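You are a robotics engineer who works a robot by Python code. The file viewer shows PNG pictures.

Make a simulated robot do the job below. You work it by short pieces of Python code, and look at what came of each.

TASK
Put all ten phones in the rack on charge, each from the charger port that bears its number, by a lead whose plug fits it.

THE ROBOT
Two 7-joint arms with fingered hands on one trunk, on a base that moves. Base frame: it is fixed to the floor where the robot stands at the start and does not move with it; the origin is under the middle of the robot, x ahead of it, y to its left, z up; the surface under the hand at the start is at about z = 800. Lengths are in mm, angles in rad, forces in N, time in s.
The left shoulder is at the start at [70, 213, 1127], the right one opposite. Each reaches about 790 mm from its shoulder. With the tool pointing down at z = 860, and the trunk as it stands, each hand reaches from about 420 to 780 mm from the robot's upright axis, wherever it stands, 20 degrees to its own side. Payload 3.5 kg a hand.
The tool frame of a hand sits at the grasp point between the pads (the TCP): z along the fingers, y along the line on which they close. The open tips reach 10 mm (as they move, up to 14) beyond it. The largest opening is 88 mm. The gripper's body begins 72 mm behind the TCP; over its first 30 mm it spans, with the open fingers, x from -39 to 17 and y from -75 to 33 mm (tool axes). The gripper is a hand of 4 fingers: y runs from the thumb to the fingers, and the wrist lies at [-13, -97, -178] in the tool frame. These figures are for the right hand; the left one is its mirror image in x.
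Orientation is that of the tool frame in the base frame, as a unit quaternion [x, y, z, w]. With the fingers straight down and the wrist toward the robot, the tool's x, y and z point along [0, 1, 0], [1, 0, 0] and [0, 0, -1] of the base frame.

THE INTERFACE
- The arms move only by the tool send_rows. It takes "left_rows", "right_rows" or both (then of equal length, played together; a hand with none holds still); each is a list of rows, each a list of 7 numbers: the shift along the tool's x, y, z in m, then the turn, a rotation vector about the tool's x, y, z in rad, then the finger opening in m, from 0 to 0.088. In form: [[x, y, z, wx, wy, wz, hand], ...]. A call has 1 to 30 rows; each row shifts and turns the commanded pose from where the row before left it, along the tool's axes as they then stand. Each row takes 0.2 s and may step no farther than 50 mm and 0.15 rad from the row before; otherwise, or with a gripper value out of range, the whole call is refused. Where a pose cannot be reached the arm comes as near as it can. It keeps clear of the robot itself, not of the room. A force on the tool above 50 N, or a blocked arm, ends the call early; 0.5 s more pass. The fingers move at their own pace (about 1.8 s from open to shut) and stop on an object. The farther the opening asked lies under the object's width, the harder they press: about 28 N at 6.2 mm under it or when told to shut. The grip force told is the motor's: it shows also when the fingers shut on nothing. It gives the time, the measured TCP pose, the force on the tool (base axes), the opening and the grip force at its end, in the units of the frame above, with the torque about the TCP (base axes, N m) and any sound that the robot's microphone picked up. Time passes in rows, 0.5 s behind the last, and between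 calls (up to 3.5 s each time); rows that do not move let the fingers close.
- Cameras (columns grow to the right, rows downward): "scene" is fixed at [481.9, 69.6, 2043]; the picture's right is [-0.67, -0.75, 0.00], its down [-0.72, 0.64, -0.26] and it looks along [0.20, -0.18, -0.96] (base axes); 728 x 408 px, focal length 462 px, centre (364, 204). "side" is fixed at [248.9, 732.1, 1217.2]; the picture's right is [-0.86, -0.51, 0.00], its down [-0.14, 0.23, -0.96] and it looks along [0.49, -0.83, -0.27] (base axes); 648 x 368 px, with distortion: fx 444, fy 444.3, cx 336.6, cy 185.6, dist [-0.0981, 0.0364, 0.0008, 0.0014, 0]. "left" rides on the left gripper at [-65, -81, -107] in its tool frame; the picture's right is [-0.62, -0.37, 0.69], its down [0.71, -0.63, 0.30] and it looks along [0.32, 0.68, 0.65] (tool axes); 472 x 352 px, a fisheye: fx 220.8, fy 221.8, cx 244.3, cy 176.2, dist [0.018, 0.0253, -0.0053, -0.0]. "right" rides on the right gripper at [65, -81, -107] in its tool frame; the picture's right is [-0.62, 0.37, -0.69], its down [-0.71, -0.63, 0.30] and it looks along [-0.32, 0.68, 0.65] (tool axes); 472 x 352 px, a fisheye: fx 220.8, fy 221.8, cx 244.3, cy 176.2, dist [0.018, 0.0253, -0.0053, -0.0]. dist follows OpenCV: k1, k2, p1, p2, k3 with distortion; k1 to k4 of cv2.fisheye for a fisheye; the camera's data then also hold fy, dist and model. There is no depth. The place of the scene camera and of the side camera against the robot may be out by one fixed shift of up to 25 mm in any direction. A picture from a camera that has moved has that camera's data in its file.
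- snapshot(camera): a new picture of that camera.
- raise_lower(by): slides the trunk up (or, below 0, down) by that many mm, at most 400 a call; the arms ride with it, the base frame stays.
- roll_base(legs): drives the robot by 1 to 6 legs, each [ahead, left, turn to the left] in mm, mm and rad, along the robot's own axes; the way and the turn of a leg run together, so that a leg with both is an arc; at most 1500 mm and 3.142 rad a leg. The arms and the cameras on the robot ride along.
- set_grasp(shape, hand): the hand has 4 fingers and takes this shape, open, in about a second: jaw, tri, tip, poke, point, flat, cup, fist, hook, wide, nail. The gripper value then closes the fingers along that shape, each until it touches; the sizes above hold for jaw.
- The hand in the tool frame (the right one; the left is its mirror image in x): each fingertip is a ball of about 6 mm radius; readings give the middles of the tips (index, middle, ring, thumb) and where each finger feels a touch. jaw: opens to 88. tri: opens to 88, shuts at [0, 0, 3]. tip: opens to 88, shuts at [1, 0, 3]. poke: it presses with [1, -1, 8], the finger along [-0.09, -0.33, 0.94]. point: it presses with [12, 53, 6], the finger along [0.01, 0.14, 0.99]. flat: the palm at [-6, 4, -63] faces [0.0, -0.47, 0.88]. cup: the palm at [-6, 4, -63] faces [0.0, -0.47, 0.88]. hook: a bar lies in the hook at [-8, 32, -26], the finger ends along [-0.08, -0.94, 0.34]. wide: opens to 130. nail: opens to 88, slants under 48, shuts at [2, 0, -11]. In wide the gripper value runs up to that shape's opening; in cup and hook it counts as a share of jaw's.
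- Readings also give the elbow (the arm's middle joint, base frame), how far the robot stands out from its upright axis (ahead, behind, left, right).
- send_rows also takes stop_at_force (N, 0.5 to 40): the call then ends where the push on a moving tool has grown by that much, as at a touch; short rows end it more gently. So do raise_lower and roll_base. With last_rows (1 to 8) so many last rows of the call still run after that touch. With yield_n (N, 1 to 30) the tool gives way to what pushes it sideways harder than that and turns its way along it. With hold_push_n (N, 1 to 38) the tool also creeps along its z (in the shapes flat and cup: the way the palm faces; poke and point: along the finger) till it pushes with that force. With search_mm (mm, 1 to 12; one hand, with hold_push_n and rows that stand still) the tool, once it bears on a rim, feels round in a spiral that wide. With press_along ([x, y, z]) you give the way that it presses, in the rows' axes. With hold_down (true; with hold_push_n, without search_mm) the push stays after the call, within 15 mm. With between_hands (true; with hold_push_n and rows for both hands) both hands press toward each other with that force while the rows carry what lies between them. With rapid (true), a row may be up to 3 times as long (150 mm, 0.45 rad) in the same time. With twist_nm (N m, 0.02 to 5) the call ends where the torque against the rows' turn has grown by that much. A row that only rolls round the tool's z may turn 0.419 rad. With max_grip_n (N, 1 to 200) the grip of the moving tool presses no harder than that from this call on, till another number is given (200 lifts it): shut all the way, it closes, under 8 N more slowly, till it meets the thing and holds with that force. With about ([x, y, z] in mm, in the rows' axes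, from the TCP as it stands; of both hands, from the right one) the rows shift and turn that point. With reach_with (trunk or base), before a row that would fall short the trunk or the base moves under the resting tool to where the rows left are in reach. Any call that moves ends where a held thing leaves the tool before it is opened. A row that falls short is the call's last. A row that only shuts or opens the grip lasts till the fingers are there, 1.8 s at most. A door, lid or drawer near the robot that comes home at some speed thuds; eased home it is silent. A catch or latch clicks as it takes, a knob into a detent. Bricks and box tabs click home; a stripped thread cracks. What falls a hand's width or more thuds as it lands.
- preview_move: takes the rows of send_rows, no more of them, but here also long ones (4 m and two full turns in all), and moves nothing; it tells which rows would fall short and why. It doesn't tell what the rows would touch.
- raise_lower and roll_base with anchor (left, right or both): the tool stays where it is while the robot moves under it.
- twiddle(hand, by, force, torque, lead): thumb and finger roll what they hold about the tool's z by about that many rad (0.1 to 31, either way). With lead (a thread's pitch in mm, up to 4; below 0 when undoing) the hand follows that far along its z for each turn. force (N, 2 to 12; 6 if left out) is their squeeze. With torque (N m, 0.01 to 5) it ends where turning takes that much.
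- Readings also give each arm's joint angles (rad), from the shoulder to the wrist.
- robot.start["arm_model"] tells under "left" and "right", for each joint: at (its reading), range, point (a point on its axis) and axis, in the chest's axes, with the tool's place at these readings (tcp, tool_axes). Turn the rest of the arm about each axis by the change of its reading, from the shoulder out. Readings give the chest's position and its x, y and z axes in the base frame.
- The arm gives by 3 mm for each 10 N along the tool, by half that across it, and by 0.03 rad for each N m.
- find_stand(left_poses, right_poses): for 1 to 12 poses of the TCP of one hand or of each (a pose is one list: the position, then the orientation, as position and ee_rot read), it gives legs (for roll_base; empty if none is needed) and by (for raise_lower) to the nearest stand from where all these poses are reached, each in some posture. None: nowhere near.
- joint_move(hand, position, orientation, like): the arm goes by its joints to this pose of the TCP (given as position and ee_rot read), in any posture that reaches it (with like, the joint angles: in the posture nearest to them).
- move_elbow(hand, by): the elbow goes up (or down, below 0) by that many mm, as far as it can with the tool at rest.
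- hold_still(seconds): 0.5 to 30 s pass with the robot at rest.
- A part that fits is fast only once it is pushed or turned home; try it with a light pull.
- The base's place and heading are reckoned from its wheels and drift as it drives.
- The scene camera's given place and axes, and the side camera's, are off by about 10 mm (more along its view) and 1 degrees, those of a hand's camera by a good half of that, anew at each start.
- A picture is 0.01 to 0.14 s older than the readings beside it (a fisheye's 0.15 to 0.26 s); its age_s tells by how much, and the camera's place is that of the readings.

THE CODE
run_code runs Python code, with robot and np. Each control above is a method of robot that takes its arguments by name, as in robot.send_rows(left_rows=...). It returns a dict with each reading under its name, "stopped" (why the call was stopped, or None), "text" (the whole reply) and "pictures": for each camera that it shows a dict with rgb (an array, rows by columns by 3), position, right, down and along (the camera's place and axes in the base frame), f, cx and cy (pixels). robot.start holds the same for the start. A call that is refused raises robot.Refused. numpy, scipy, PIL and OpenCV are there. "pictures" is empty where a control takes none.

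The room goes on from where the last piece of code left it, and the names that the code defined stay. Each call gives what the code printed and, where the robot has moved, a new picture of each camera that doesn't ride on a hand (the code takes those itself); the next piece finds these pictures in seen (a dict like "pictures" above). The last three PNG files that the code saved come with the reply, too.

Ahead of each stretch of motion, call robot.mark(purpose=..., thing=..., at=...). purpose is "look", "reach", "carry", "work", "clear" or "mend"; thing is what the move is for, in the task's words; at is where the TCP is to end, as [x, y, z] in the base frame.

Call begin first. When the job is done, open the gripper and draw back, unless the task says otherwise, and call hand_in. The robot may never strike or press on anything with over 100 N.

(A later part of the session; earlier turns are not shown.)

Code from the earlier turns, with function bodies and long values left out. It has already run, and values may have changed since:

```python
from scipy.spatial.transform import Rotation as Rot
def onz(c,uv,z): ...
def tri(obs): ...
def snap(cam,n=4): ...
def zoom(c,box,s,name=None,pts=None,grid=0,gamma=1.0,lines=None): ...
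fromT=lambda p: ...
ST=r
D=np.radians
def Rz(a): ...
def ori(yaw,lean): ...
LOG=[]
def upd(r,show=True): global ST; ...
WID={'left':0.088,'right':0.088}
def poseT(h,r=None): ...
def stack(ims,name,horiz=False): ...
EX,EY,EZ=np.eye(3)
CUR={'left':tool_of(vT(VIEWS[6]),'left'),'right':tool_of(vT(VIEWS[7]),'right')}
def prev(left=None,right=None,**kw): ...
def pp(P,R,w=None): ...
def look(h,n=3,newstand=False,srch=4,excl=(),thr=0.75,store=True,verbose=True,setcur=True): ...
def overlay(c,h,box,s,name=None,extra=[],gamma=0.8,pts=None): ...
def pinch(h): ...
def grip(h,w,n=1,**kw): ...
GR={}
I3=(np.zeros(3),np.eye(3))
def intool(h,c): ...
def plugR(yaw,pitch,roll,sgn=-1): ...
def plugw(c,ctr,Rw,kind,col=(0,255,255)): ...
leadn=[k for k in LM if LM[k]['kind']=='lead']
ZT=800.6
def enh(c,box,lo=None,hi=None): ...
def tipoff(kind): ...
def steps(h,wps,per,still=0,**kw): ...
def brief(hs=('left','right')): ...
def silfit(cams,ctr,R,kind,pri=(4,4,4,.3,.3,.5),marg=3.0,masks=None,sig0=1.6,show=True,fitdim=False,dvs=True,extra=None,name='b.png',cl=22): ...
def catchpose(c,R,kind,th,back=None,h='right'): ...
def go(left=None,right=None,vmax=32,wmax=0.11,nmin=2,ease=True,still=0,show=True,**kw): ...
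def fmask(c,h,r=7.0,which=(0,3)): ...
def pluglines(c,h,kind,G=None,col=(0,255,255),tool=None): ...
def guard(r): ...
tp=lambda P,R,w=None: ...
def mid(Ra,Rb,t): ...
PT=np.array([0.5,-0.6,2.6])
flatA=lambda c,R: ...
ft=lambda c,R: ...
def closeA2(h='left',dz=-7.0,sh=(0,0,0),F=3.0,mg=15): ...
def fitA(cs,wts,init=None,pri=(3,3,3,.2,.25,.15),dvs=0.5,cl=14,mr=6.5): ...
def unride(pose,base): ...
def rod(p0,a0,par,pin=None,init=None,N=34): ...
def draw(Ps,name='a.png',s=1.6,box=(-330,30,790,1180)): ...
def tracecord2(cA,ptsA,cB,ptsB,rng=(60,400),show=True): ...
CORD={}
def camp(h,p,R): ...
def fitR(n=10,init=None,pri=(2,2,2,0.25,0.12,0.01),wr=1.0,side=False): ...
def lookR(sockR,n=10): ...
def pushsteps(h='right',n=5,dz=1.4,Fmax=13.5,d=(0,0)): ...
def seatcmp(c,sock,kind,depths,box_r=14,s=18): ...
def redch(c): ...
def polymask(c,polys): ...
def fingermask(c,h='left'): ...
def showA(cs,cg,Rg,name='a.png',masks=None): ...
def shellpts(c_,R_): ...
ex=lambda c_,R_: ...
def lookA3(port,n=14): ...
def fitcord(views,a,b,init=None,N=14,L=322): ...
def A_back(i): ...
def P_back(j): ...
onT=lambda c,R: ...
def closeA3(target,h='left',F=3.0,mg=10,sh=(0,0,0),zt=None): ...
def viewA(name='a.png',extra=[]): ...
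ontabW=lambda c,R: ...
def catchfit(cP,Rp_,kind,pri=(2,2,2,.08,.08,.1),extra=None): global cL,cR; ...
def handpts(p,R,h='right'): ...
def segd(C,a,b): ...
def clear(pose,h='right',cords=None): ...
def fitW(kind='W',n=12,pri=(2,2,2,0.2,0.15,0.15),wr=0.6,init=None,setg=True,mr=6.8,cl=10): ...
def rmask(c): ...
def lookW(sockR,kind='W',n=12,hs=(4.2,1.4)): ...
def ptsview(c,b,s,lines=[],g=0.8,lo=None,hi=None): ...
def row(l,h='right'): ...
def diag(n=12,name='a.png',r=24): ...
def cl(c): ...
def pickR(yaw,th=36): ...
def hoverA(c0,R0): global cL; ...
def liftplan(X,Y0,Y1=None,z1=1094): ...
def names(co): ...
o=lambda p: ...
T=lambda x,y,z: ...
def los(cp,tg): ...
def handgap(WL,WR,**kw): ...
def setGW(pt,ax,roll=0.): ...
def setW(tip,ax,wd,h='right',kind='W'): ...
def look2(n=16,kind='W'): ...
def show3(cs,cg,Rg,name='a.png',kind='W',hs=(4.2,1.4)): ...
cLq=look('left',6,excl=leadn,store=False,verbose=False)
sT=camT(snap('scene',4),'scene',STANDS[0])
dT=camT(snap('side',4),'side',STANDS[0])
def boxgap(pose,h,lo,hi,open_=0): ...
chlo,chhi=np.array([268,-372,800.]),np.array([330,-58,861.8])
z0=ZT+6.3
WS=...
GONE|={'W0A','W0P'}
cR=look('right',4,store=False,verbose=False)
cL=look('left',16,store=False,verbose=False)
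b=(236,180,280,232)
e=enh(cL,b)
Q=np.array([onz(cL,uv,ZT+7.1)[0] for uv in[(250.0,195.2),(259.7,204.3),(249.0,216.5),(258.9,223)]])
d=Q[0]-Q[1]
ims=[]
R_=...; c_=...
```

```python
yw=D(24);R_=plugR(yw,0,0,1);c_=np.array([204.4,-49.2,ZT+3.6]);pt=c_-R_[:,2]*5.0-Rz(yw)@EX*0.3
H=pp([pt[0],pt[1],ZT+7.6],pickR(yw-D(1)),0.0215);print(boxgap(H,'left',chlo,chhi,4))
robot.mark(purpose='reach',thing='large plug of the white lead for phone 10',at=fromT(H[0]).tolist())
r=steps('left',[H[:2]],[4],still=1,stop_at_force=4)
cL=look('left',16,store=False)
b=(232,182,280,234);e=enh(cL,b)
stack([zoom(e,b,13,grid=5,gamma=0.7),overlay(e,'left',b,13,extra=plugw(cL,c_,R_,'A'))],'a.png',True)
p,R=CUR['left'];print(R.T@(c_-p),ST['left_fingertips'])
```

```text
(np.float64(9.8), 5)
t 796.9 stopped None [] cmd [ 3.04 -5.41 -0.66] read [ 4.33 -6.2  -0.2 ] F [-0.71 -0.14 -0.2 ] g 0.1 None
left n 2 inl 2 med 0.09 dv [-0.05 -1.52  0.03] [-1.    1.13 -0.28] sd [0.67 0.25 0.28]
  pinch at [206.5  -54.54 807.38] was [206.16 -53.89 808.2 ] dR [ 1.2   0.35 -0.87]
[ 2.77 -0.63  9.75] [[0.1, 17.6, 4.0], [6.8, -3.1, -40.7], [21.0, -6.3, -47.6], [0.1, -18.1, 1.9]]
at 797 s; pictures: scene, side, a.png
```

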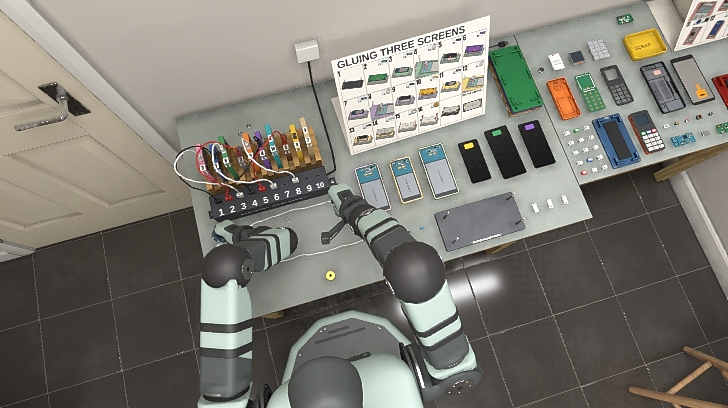

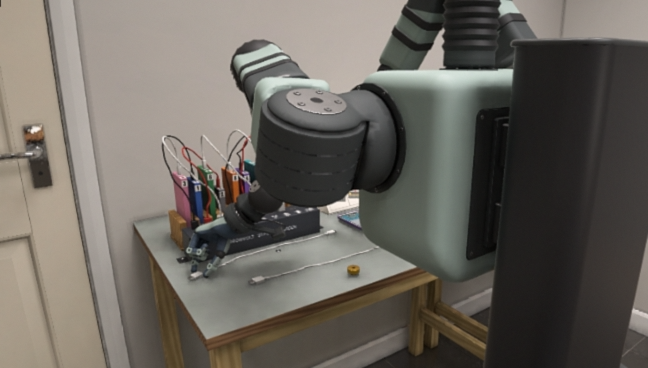

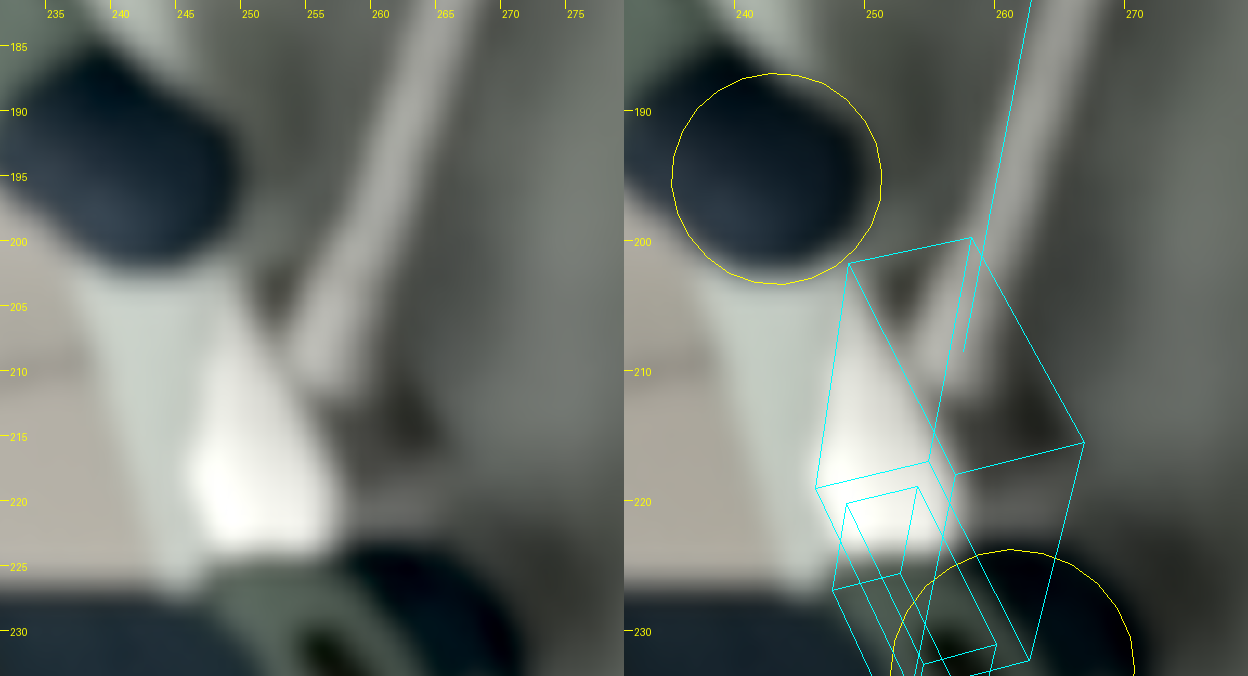

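```python
def closeA4(sh,h='left',F=3.0,mg=10):
    R=CUR[h][1];d=R.T@np.array([0,0,-1.]);p0=poseT(h)[0];s=R.T@np.array(sh,float)/1000
    rows=[[*map(float,s),0,0,0,WID[h]]]+[[0,0,0,0,0,0,WID[h]]]*2+[[0,0,0,0,0,0,0.0]]*2
    r=robot.send_rows(**{h+'_rows':rows},hold_push_n=F,press_along=d.tolist(),max_grip_n=mg);WID[h]=0.;upd(r,False);brief([h])
    dp=poseT(h)[0]-p0;CUR[h]=(CUR[h][0]+dp,R);print('moved',dp,ST[h+'_fingertips'])
closeA4(R_[:,2]*1.3+[0,0,-0.5])
GR['left']=(np.array([2.6,-0.6,7.8]),Rot.from_euler('y',D(54)).as_matrix())
viewA()
```

```text
t 798.6 stopped: None []
  left T [208.5 -53.8 810.9] F [ 0.1 -1.3  3.3] w 10.8 g 9.6 q [ 1.92 -0.21  0.41  1.64  1.18  0.04  0.33]  [[-2.3, 8.3, 4.3], -, -, [-0.3, -10.0, 1.9]]
moved [ 0.17  0.99 -0.3 ] [[-0.6, 8.7, 3.0], [7.0, -3.4, -42.6], [21.3, -5.8, -48.7], [1.5, -14.2, 1.5]]
at 799 s; pictures: scene, side, a.png
```

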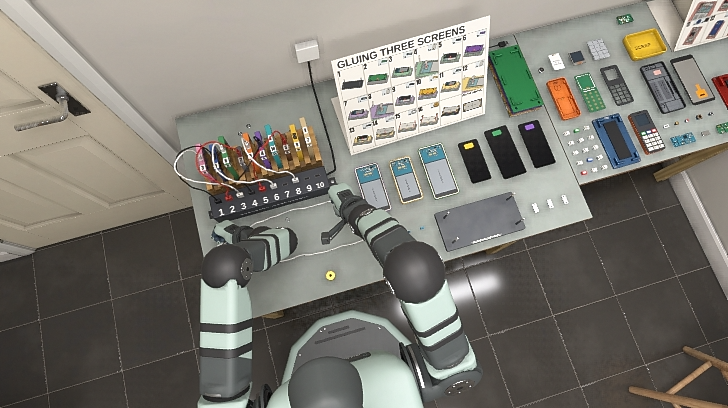

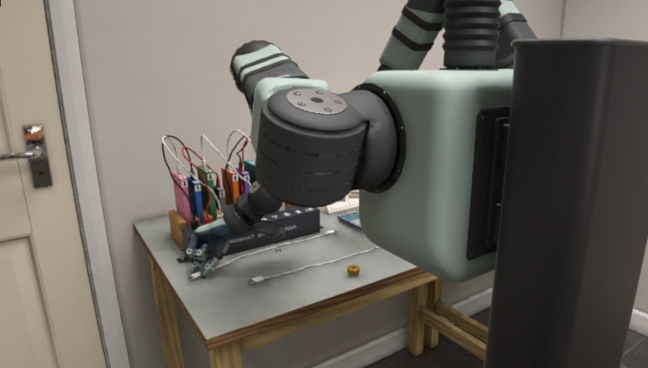

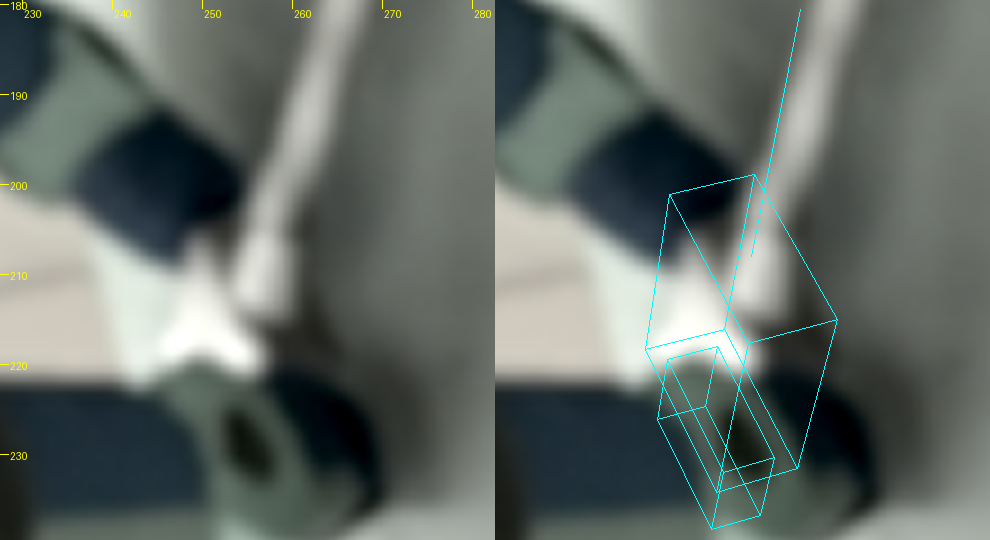

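```python
p=pinch('left');R=CUR['left'][1];R1=ori(0,D(8))
wl=[pp(p+[-2,-1,22],R),pp([190,-76,925],mid(R,R1,0.4)),pp([186,-116,1035],mid(R,R1,0.85)),pp([194,-142,1094],R1)]
wr=[pp([196,-362,890],ori(0,D(4)),0.021)]
robot.mark(purpose='carry',thing='white lead for phone 10',at=fromT(wl[-1][0]).tolist())
r=guard(go(left=wl,right=wr,vmax=28,max_grip_n=15,still=2))
cL=look('left',14,excl=leadn,store=False);cR=look('right',14,excl=leadn,store=False)
stack([zoom(cL,(0,0,472,352),1.5,lines=cl(cL)),zoom(cR,(0,0,472,352),1.5)],'b.png',True);viewA()
```

```text
t 801.7 stopped: None []
  left T [ 191.6 -143.  1097.5] F [-0.5  0.  -0.1] w 10.6 g 6.8 q [ 2.79  0.29  0.78  2.    0.94 -0.26 -0.09]  [[0.0, 6.0, 2.7], -, -, [1.2, -10.4, 3.2]]
  right T [ 195.9 -359.6  894. ] F [-0.2 -0.3  0. ] w 20.5 g 0.0 q [ 2.48 -0.17  0.32  2.12  0.21  0.29  0.35] 
left n 22 inl 21 med 0.2 dv [ 1.26  0.02 -0.74] [ 1.92  1.76 -2.58] sd [0.54 0.56 0.44]
  pinch at [ 192.25 -141.74 1092.51] was [ 194. -142. 1094.] dR [1.29 2.11 0.26]
right n 16 inl 15 med 0.12 dv [ 0.49 -0.63 -1.55] [-2.21  0.1  -4.26] sd [0.29 0.37 0.33]
  pinch at [ 195.53 -361.05  889.53] was [ 196. -362.  890.] dR [3.98 1.47 1.26]
at 802 s; pictures: scene, side, b.png, a.png
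```

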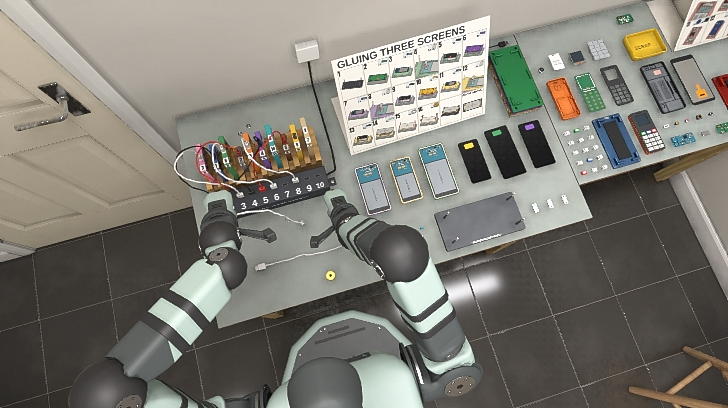

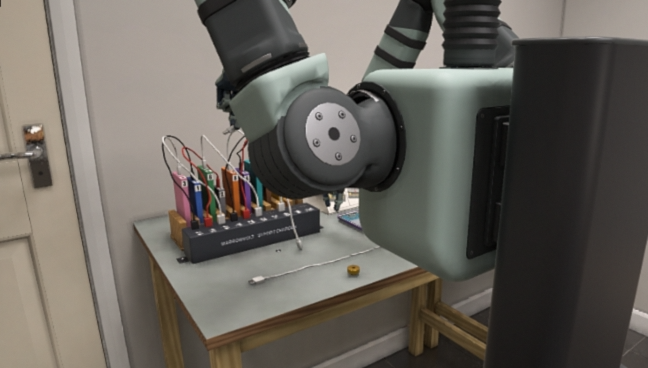

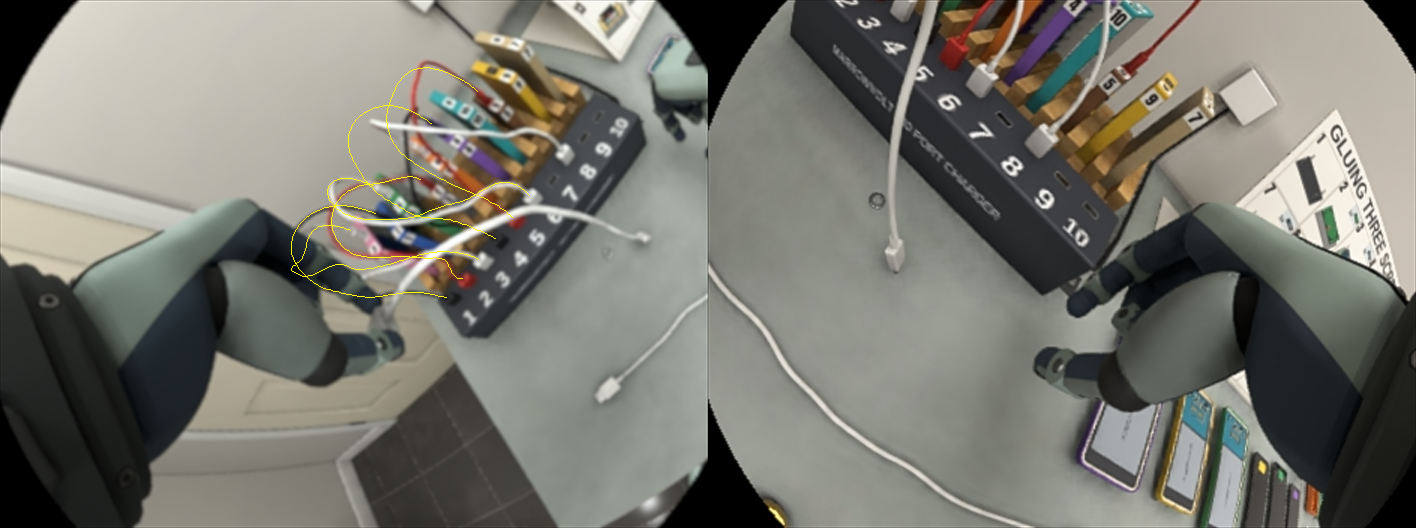

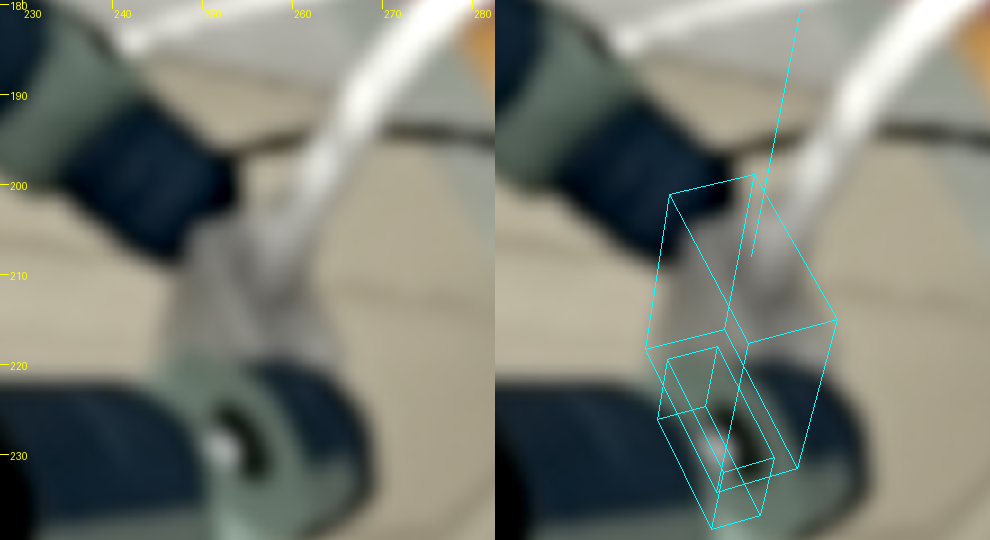

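```python
X,e=tri([(cR,((895-708)/1.5,254/1.5)),(cL,(643/1.5,238/1.5))]);print(X,e)
cP,RP=silfit([(cR,1.0),(cL,1.0)],X-[0,0,3],plugR(D(4),D(76),0)@np.diag([-1,-1,1.]),'W',extra=ontabW,cl=14,pri=(4,4,4,.3,.3,.3),dvs=0.4,name='c.png')
print('tip',cP+RP[:,2]*tipoff('W'))
cLh=cL
zoom(cLh,(210,20,400,170),6,'a.png',grid=10)
stack([zoom(sT,(195,110,325,205),6,grid=10),zoom(dT,(195,110,315,225),5,grid=10),zoom(cLq,(40,0,260,200),2.9,grid=10)],'b.png',True)
```

```text
[ 202.48 -276.95  815.58] [array([-1. ,  0.2]), array([-0.2, -0.6])]
ctr [ 202.95 -277.72  816.56] axis [ 0.14 -0.27 -0.95] width dir [0.95 0.3  0.05] 
 q [-1.74  0.42 -3.67] [ -6.43  -3.29 -12.21] sd [0.39 0.47 0.7 ] [0.76 0.75 1.56] dim [ 6.5 11.7 19.3] px [ 0.16 -0.04  0.08  0.25] cost 66.8
tip [ 205.23 -282.29  800.72]
at 802 s; pictures: c.png, a.png
```

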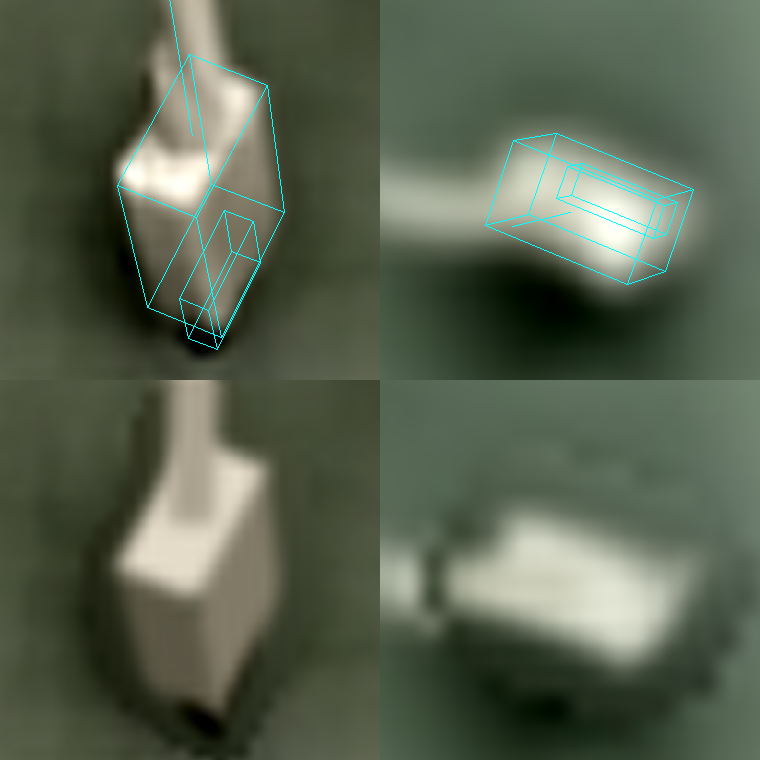

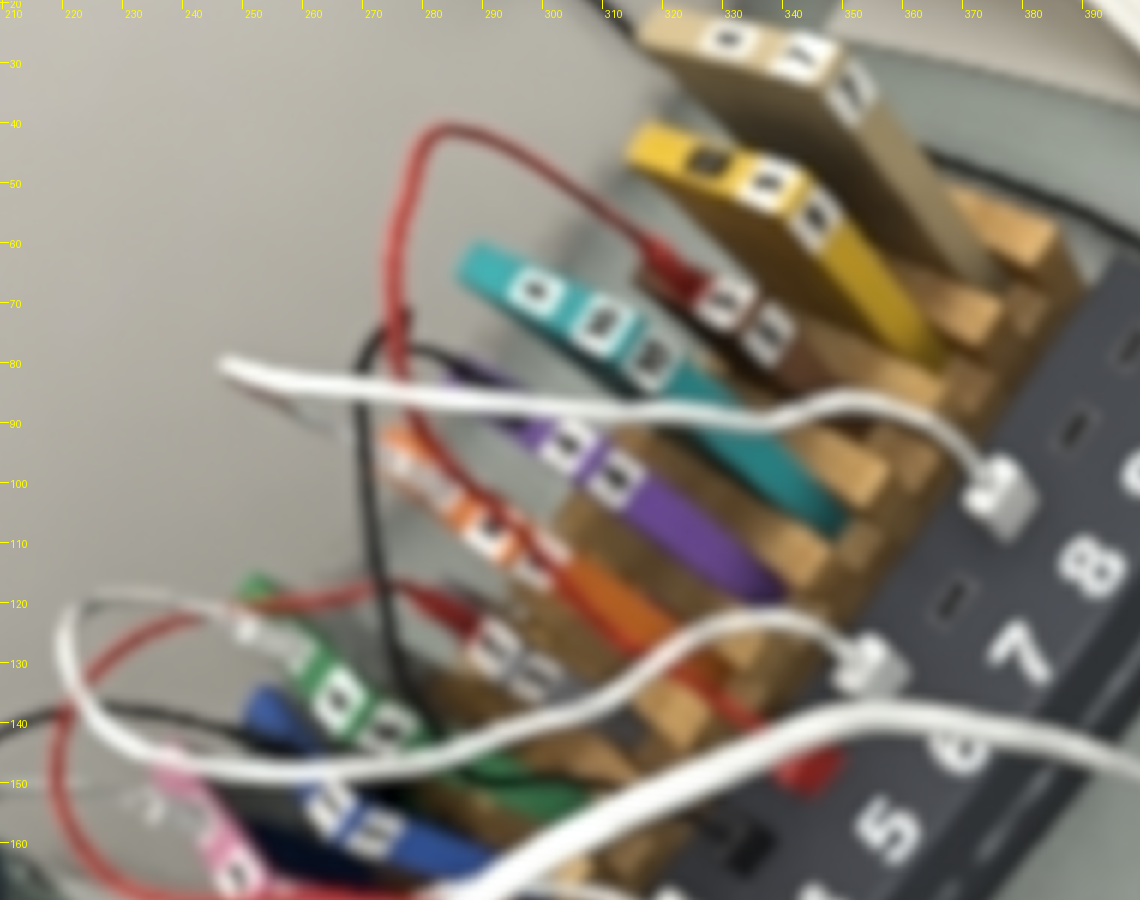

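```python
pt,Rc=catchpose(cP,RP,'W',D(68),back=5.8)
pt=pt-Rc[:,0]*0.6
Cpre=tp(pt-Rc[:,0]*26-Rc[:,2]*10,Rc,0.021);Ccatch=tp(pt,Rc,0.021)
print(pt,boxgap(Cpre,'right',chlo,chhi,4),boxgap(Ccatch,'right',chlo,chhi,4));r=prev(right=[Cpre,Ccatch])
stack([zoom(sT,(195,110,325,205),5.5,grid=10),zoom(dT,(195,110,315,225),4.5,grid=10),zoom(cLq,(40,0,260,200),2.7,grid=10)],'c.png',True)
if 'every row' in r['text'] and boxgap(Ccatch,'right',chlo,chhi,4)[0]>6 and boxgap(Cpre,'right',chlo,chhi,4)[0]>6:
    robot.mark(purpose='reach',thing='small plug of the white lead for phone 10',at=fromT(Ccatch[0]).tolist())
    r=go(right=[Cpre,Ccatch],vmax=24,still=2)
    cP2,RP2=catchfit(cP,RP,'W',extra=ontabW)
```

```text
[ 202.34 -276.7   822.04] (np.float64(23.1), 11) (np.float64(26.6), 11)
6 ['every row is in reach']
t 804.0 stopped: None []
  right T [ 203.2 -277.7  827.1] F [-0.3  0.4 -0.2] w 20.5 g 0.0 q [ 2.17 -0.18  0.45  1.92  0.23  0.45  0.04] 
ctr [ 202.68 -278.55  817.11] axis [ 0.12 -0.34 -0.93] width dir [0.98 0.2  0.05] 
 q [-0.85 -0.48 -0.33] [ 1.84 -3.52  5.5 ] sd [0.34 0.76 0.68] [3.06 1.7  1.65] dim [ 6.5 11.7 19.3] px [-0.03  0.04 -0.13  0.01] cost 39.3
pinch point in tool [ 1.65 -1.17  3.31] axis [-0.42 -0.04  0.91] wdir [-0.1   0.99 -0.01] first fit [ 2.04 -0.86  3.81] tips [-0.5, 15.8, 3.6] [-0.1, -17.0, 2.5]
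at 804 s; pictures: scene, side, c.png, b.png, a.png
```

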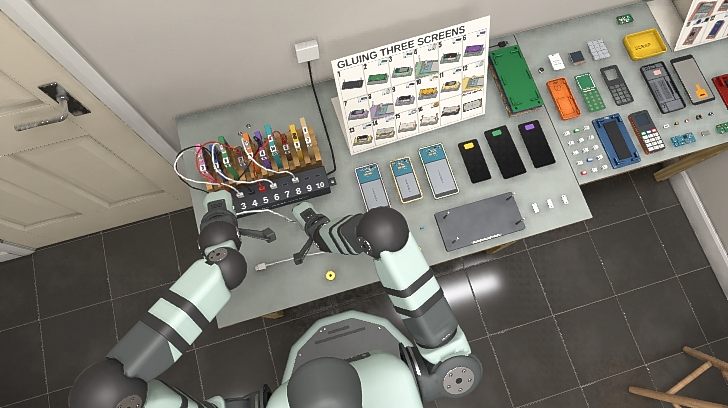

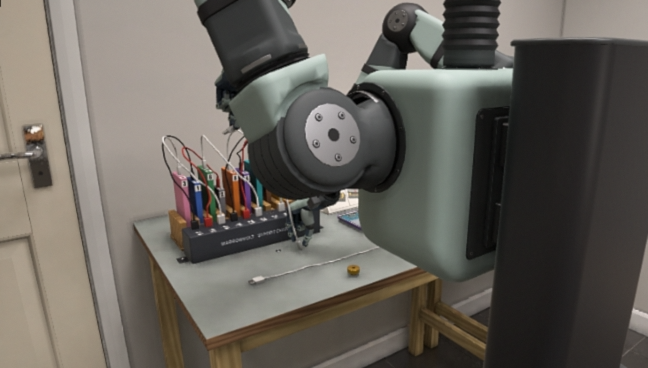

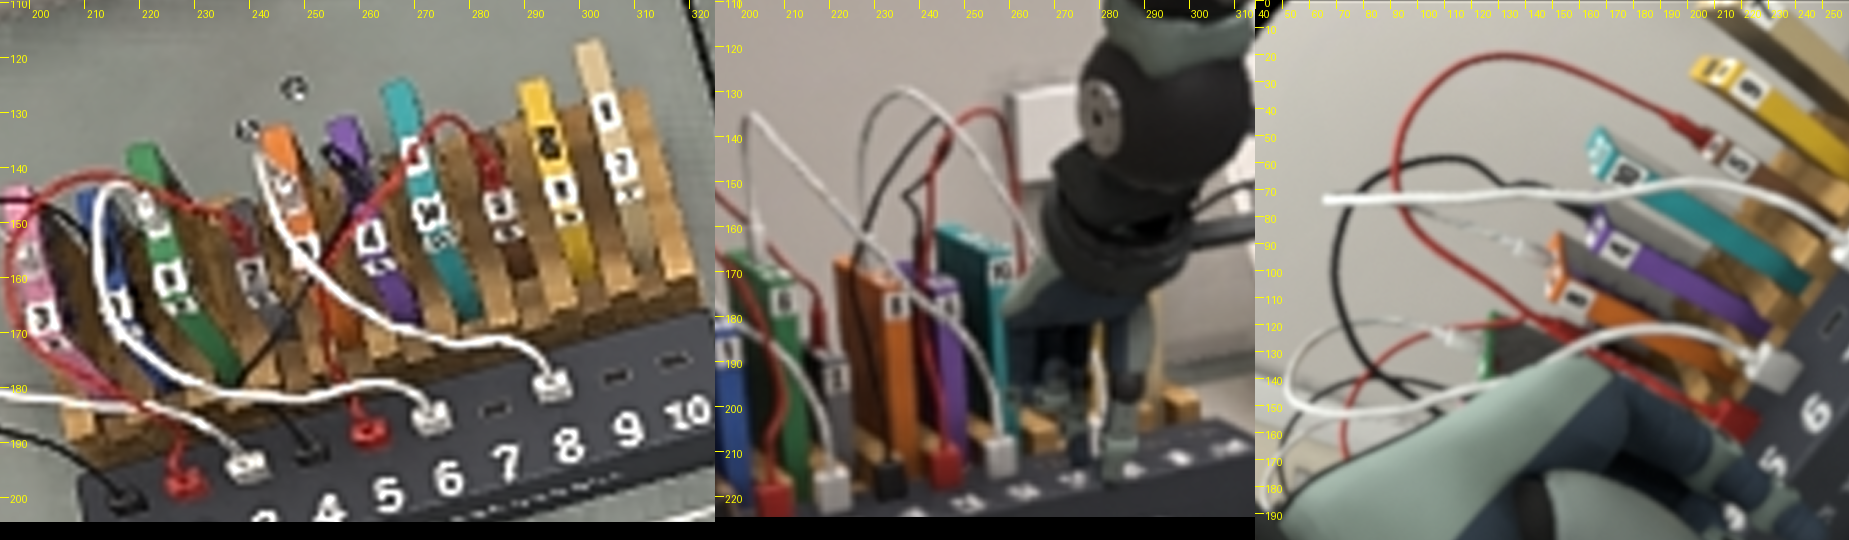

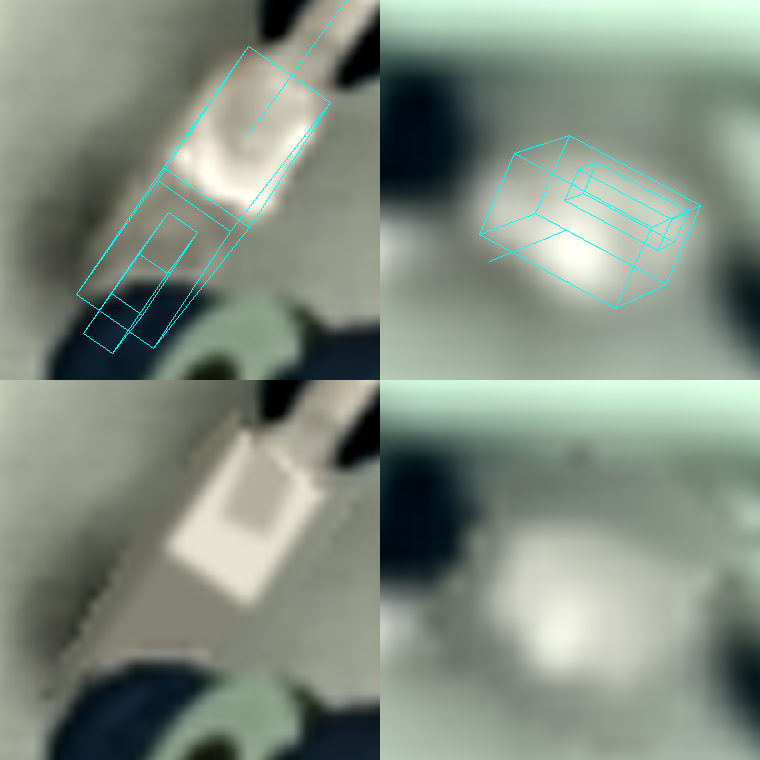

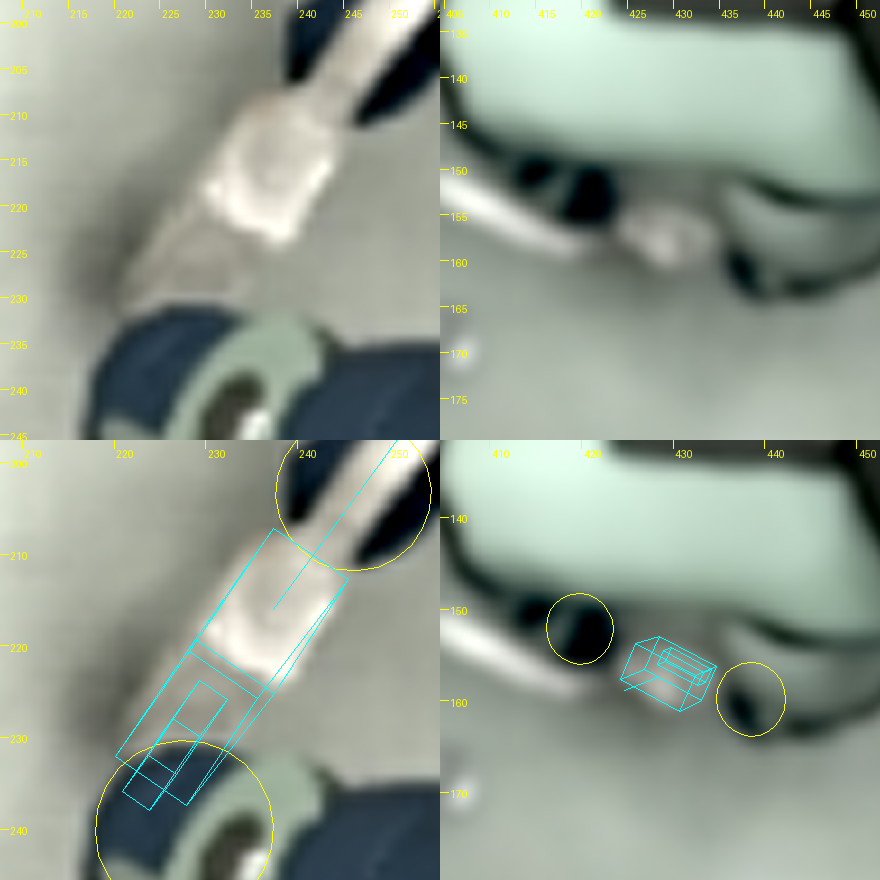

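```python
p,R=CUR['right'];ax=mid(RP,RP2,0.5)[:,2];Rn=Rot.from_rotvec(ax*D(3.5)).as_matrix()@R
print(np.degrees(np.arctan2(R[1,1],R[0,1])),np.degrees(np.arctan2(Rn[1,1],Rn[0,1])))
tg=tp(p+R@(PT+[0.9,-0.4,1.5]),Rn)
r=steps('right',[tg[:2]],[2],still=1)
cm=(cP+cP2)/2;Rm=mid(RP,RP2,0.7)
cP2b,RP2b=catchfit(cm,Rm,'W',extra=ontabW,pri=(1.5,1.5,1.5,.06,.05,.06))
```

```text
17.55370667116406 14.245044182672158
t 804.9 stopped None [] cmd [-0.69  0.8  -1.44] read [-1.92  0.02 -2.6 ] F [-0.18 -0.09  0.9 ] g 0.1 None
ctr [ 202.16 -278.39  816.99] axis [ 0.15 -0.32 -0.94] width dir [0.95 0.32 0.04] 
 q [-0.16 -0.69 -0.15] [-1.21 -0.24 -5.04] sd [0.24 0.54 0.64] [1.99 0.88 1.73] dim [ 6.5 11.7 19.3] px [-0.01  0.04 -0.11 -0.  ] cost 47.2
pinch point in tool [ 0.58 -1.18  2.4 ] axis [-0.41 -0.    0.91] wdir [0.07 1.   0.04] first fit [ 0.63 -0.39  2.61] tips [-0.5, 15.8, 3.6] [-0.1, -17.0, 2.5]
at 805 s; pictures: scene, side, b.png, a.png
```

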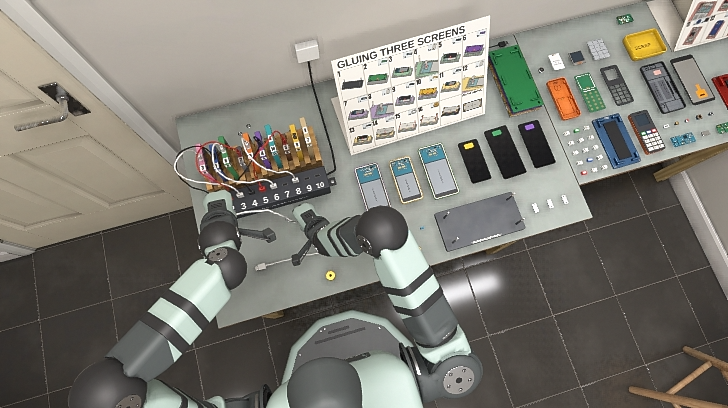

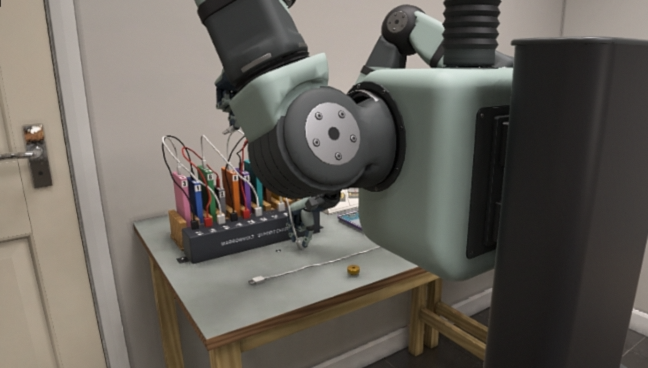

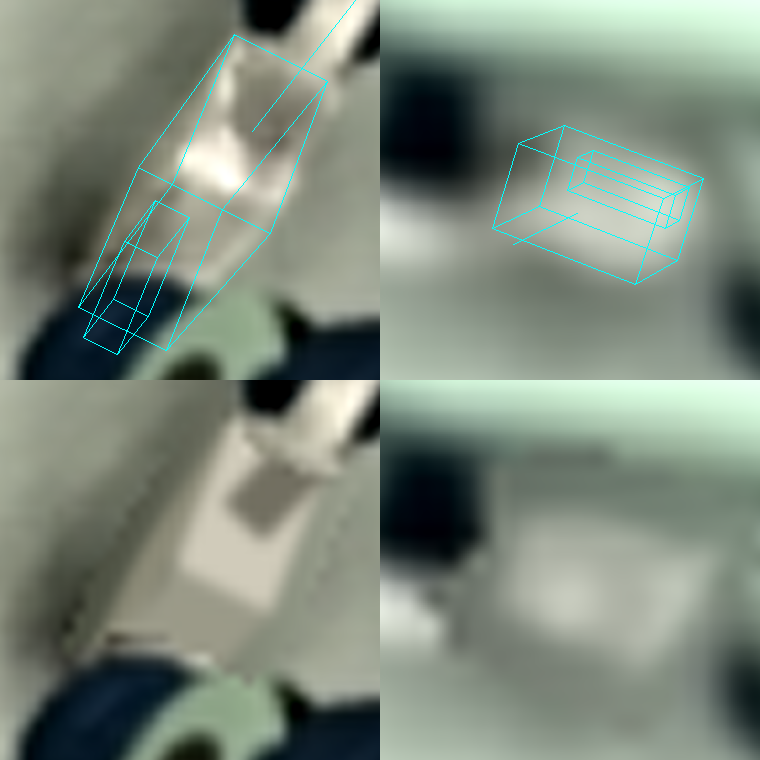

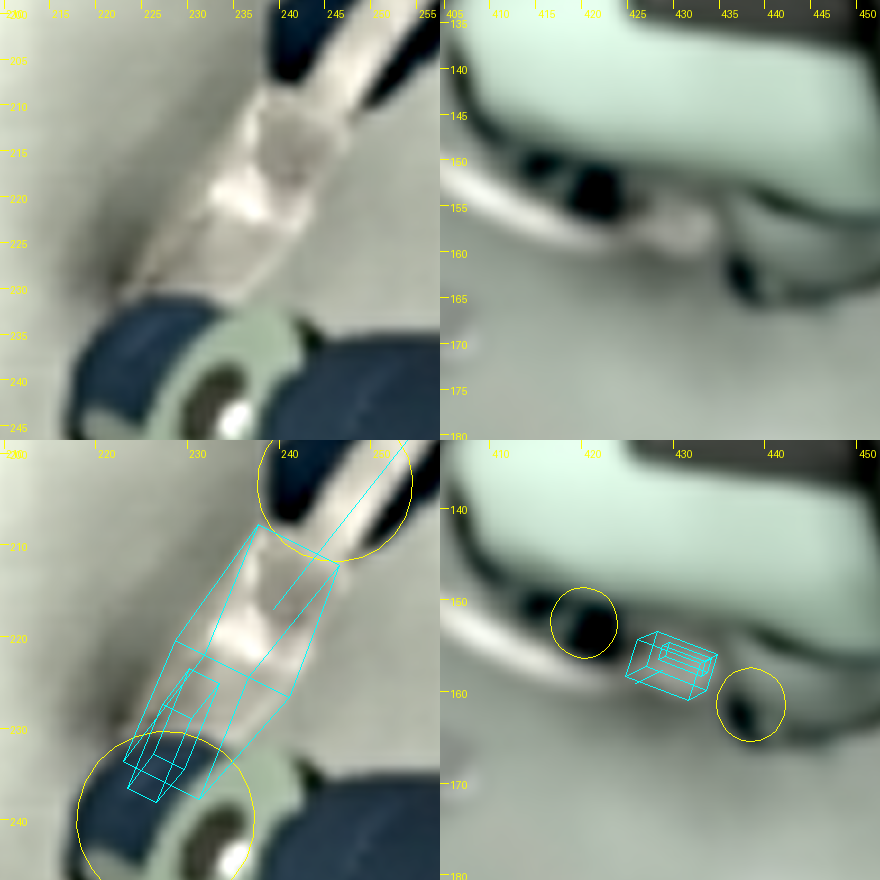

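```python
r=grip('right',0.0,n=2,max_grip_n=6);print(row(LOG[-1]))
setGW([0.35,-0.6,2.2],[-0.40,-0.01,0.915],D(1))
def inh(n=14,name='a.png',kind='W'):
    ct=intool('right',snap('right',n));b=(220,198,258,236);e=enh(ct,b)
    return stack([zoom(e,b,13,grid=5),zoom(e,b,13,lines=pluglines(ct,'right',kind,tool=I3))],name,True)
inh()
f=lambda pts,o,s,xo=0:np.array([((x-xo)/s+o[0]-0.45,y/s+o[1]-0.45) for x,y in pts])
H5=f([(640,240),(540,170),(450,128),(415,160),(395,260),(400,380),(440,460),(530,545),(620,630),(720,700),(790,745)],(210,20),6)
H8=f([(970,470),(920,420),(845,398),(760,420),(620,412),(450,400),(300,383),(222,363),(290,405),(340,432)],(210,20),6)
H4=f([(440,355),(400,345),(400,315),(365,370),(365,480),(385,600),(405,690),(450,760),(530,785),(690,820)],(210,20),6)
S5=f([(480,140),(450,118),(425,135),(400,175),(360,215),(328,260),(325,320),(340,380),(360,415)],(195,110),5.5)
S8=f([(548,370),(520,343),(460,343),(390,320),(330,280),(285,235),(262,185),(258,160)],(195,110),5.5)
S4=f([(335,150),(355,185),(362,205),(330,260),(280,330),(238,385),(280,430)],(195,110),5.5)
D5=f([(1022,260),(1015,170),(1000,118),(975,113),(945,145),(930,190),(930,280),(938,380),(946,440)],(195,110),4.5,715)
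D8=f([(1035,250),(1005,195),(965,135),(930,100),(900,90),(872,125),(862,180),(862,240)],(195,110),4.5,715)
D4=f([(920,250),(918,220),(905,195),(935,165),(947,125),(930,120),(900,160),(870,215),(855,275),(875,370),(888,450)],(195,110),4.5,715)
Q5=f([(1675,122),(1580,75),(1505,55),(1440,80),(1400,145),(1405,210),(1450,260),(1520,310),(1620,370),(1700,410)],(40,0),2.7,1255)
Q8=f([(1830,240),(1780,200),(1710,182),(1620,192),(1500,195),(1400,200),(1325,200),(1420,212),(1510,240)],(40,0),2.7,1255)
Q4=f([(1580,205),(1530,185),(1500,180),(1460,158),(1400,165),(1355,200),(1333,270),(1350,345),(1400,395),(1440,415)],(40,0),2.7,1255)
CORD[5]=fitcord([(cLh,H5,1),(sT,S5,.7),(dT,D5,.7),(cLq,Q5,1)],A_back(5),P_back(8),init=CORD[5],L=330)
CORD[8]=fitcord([(cLh,H8,1),(sT,S8,.7),(dT,D8,.7),(cLq,Q8,1)],A_back(8),P_back(5),L=332)
CORD[4]=fitcord([(cLh,H4,1),(sT,S4,.7),(dT,D4,.7),(cLq,Q4,1)],A_back(4),P_back(6),init=CORD[4],N=18,L=325)
for k in(4,5,8): print(k,CORD[k][::10].round().astype(int).tolist())
stack([zoom(cLh,(210,20,400,170),4.5,lines=cl(cLh)),zoom(sT,(195,110,325,205),6.5,lines=cl(sT))],'b.png',True)
```

```text
t 806.4 stopped: None []
  right T [ 201.4 -277.5  824.7] F [-0.1  0.2  0.1] w 7.1 g 6.4 q [ 2.15 -0.18  0.48  1.93  0.32  0.49  0.12]  [[0.9, 4.7, 3.0], -, -, [-0.3, -5.6, 2.3]]
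  806.4 z  824.7 xy[778.9 -25.8] F[-0.1  0.2  0.1] g  6.4 w  7.1 I[0.9, 9.4, 3.9] T[-0.6, -11.1, 2.6] tc[0.9, 4.7, 3.0][-0.3, -5.6, 2.3]
cost 9.4 len 331.0
cost 14.9 len 332.0
cost 60.0 len 335.0
4 [[308, -170, 881], [306, -168, 910], [304, -164, 938], [304, -160, 966], [300, -160, 994], [297, -171, 1020], [302, -190, 1039], [320, -209, 1049], [337, -229, 1039], [357, -236, 1022], [383, -231, 1012], [401, -226, 995]]
5 [[308, -200, 881], [307, -200, 909], [313, -200, 937], [317, -202, 964], [323, -206, 991], [329, -211, 1018], [338, -226, 1038], [352, -249, 1044], [371, -267, 1038], [388, -280, 1020], [396, -285, 995], [401, -289, 968]]
8 [[308, -290, 881], [311, -288, 909], [311, -283, 936], [307, -267, 960], [303, -252, 983], [304, -239, 1008], [309, -226, 1032], [322, -213, 1053], [346, -204, 1060], [371, -202, 1050], [388, -199, 1028], [398, -199, 1003]]
at 806 s; pictures: scene, side, a.png, b.png
```

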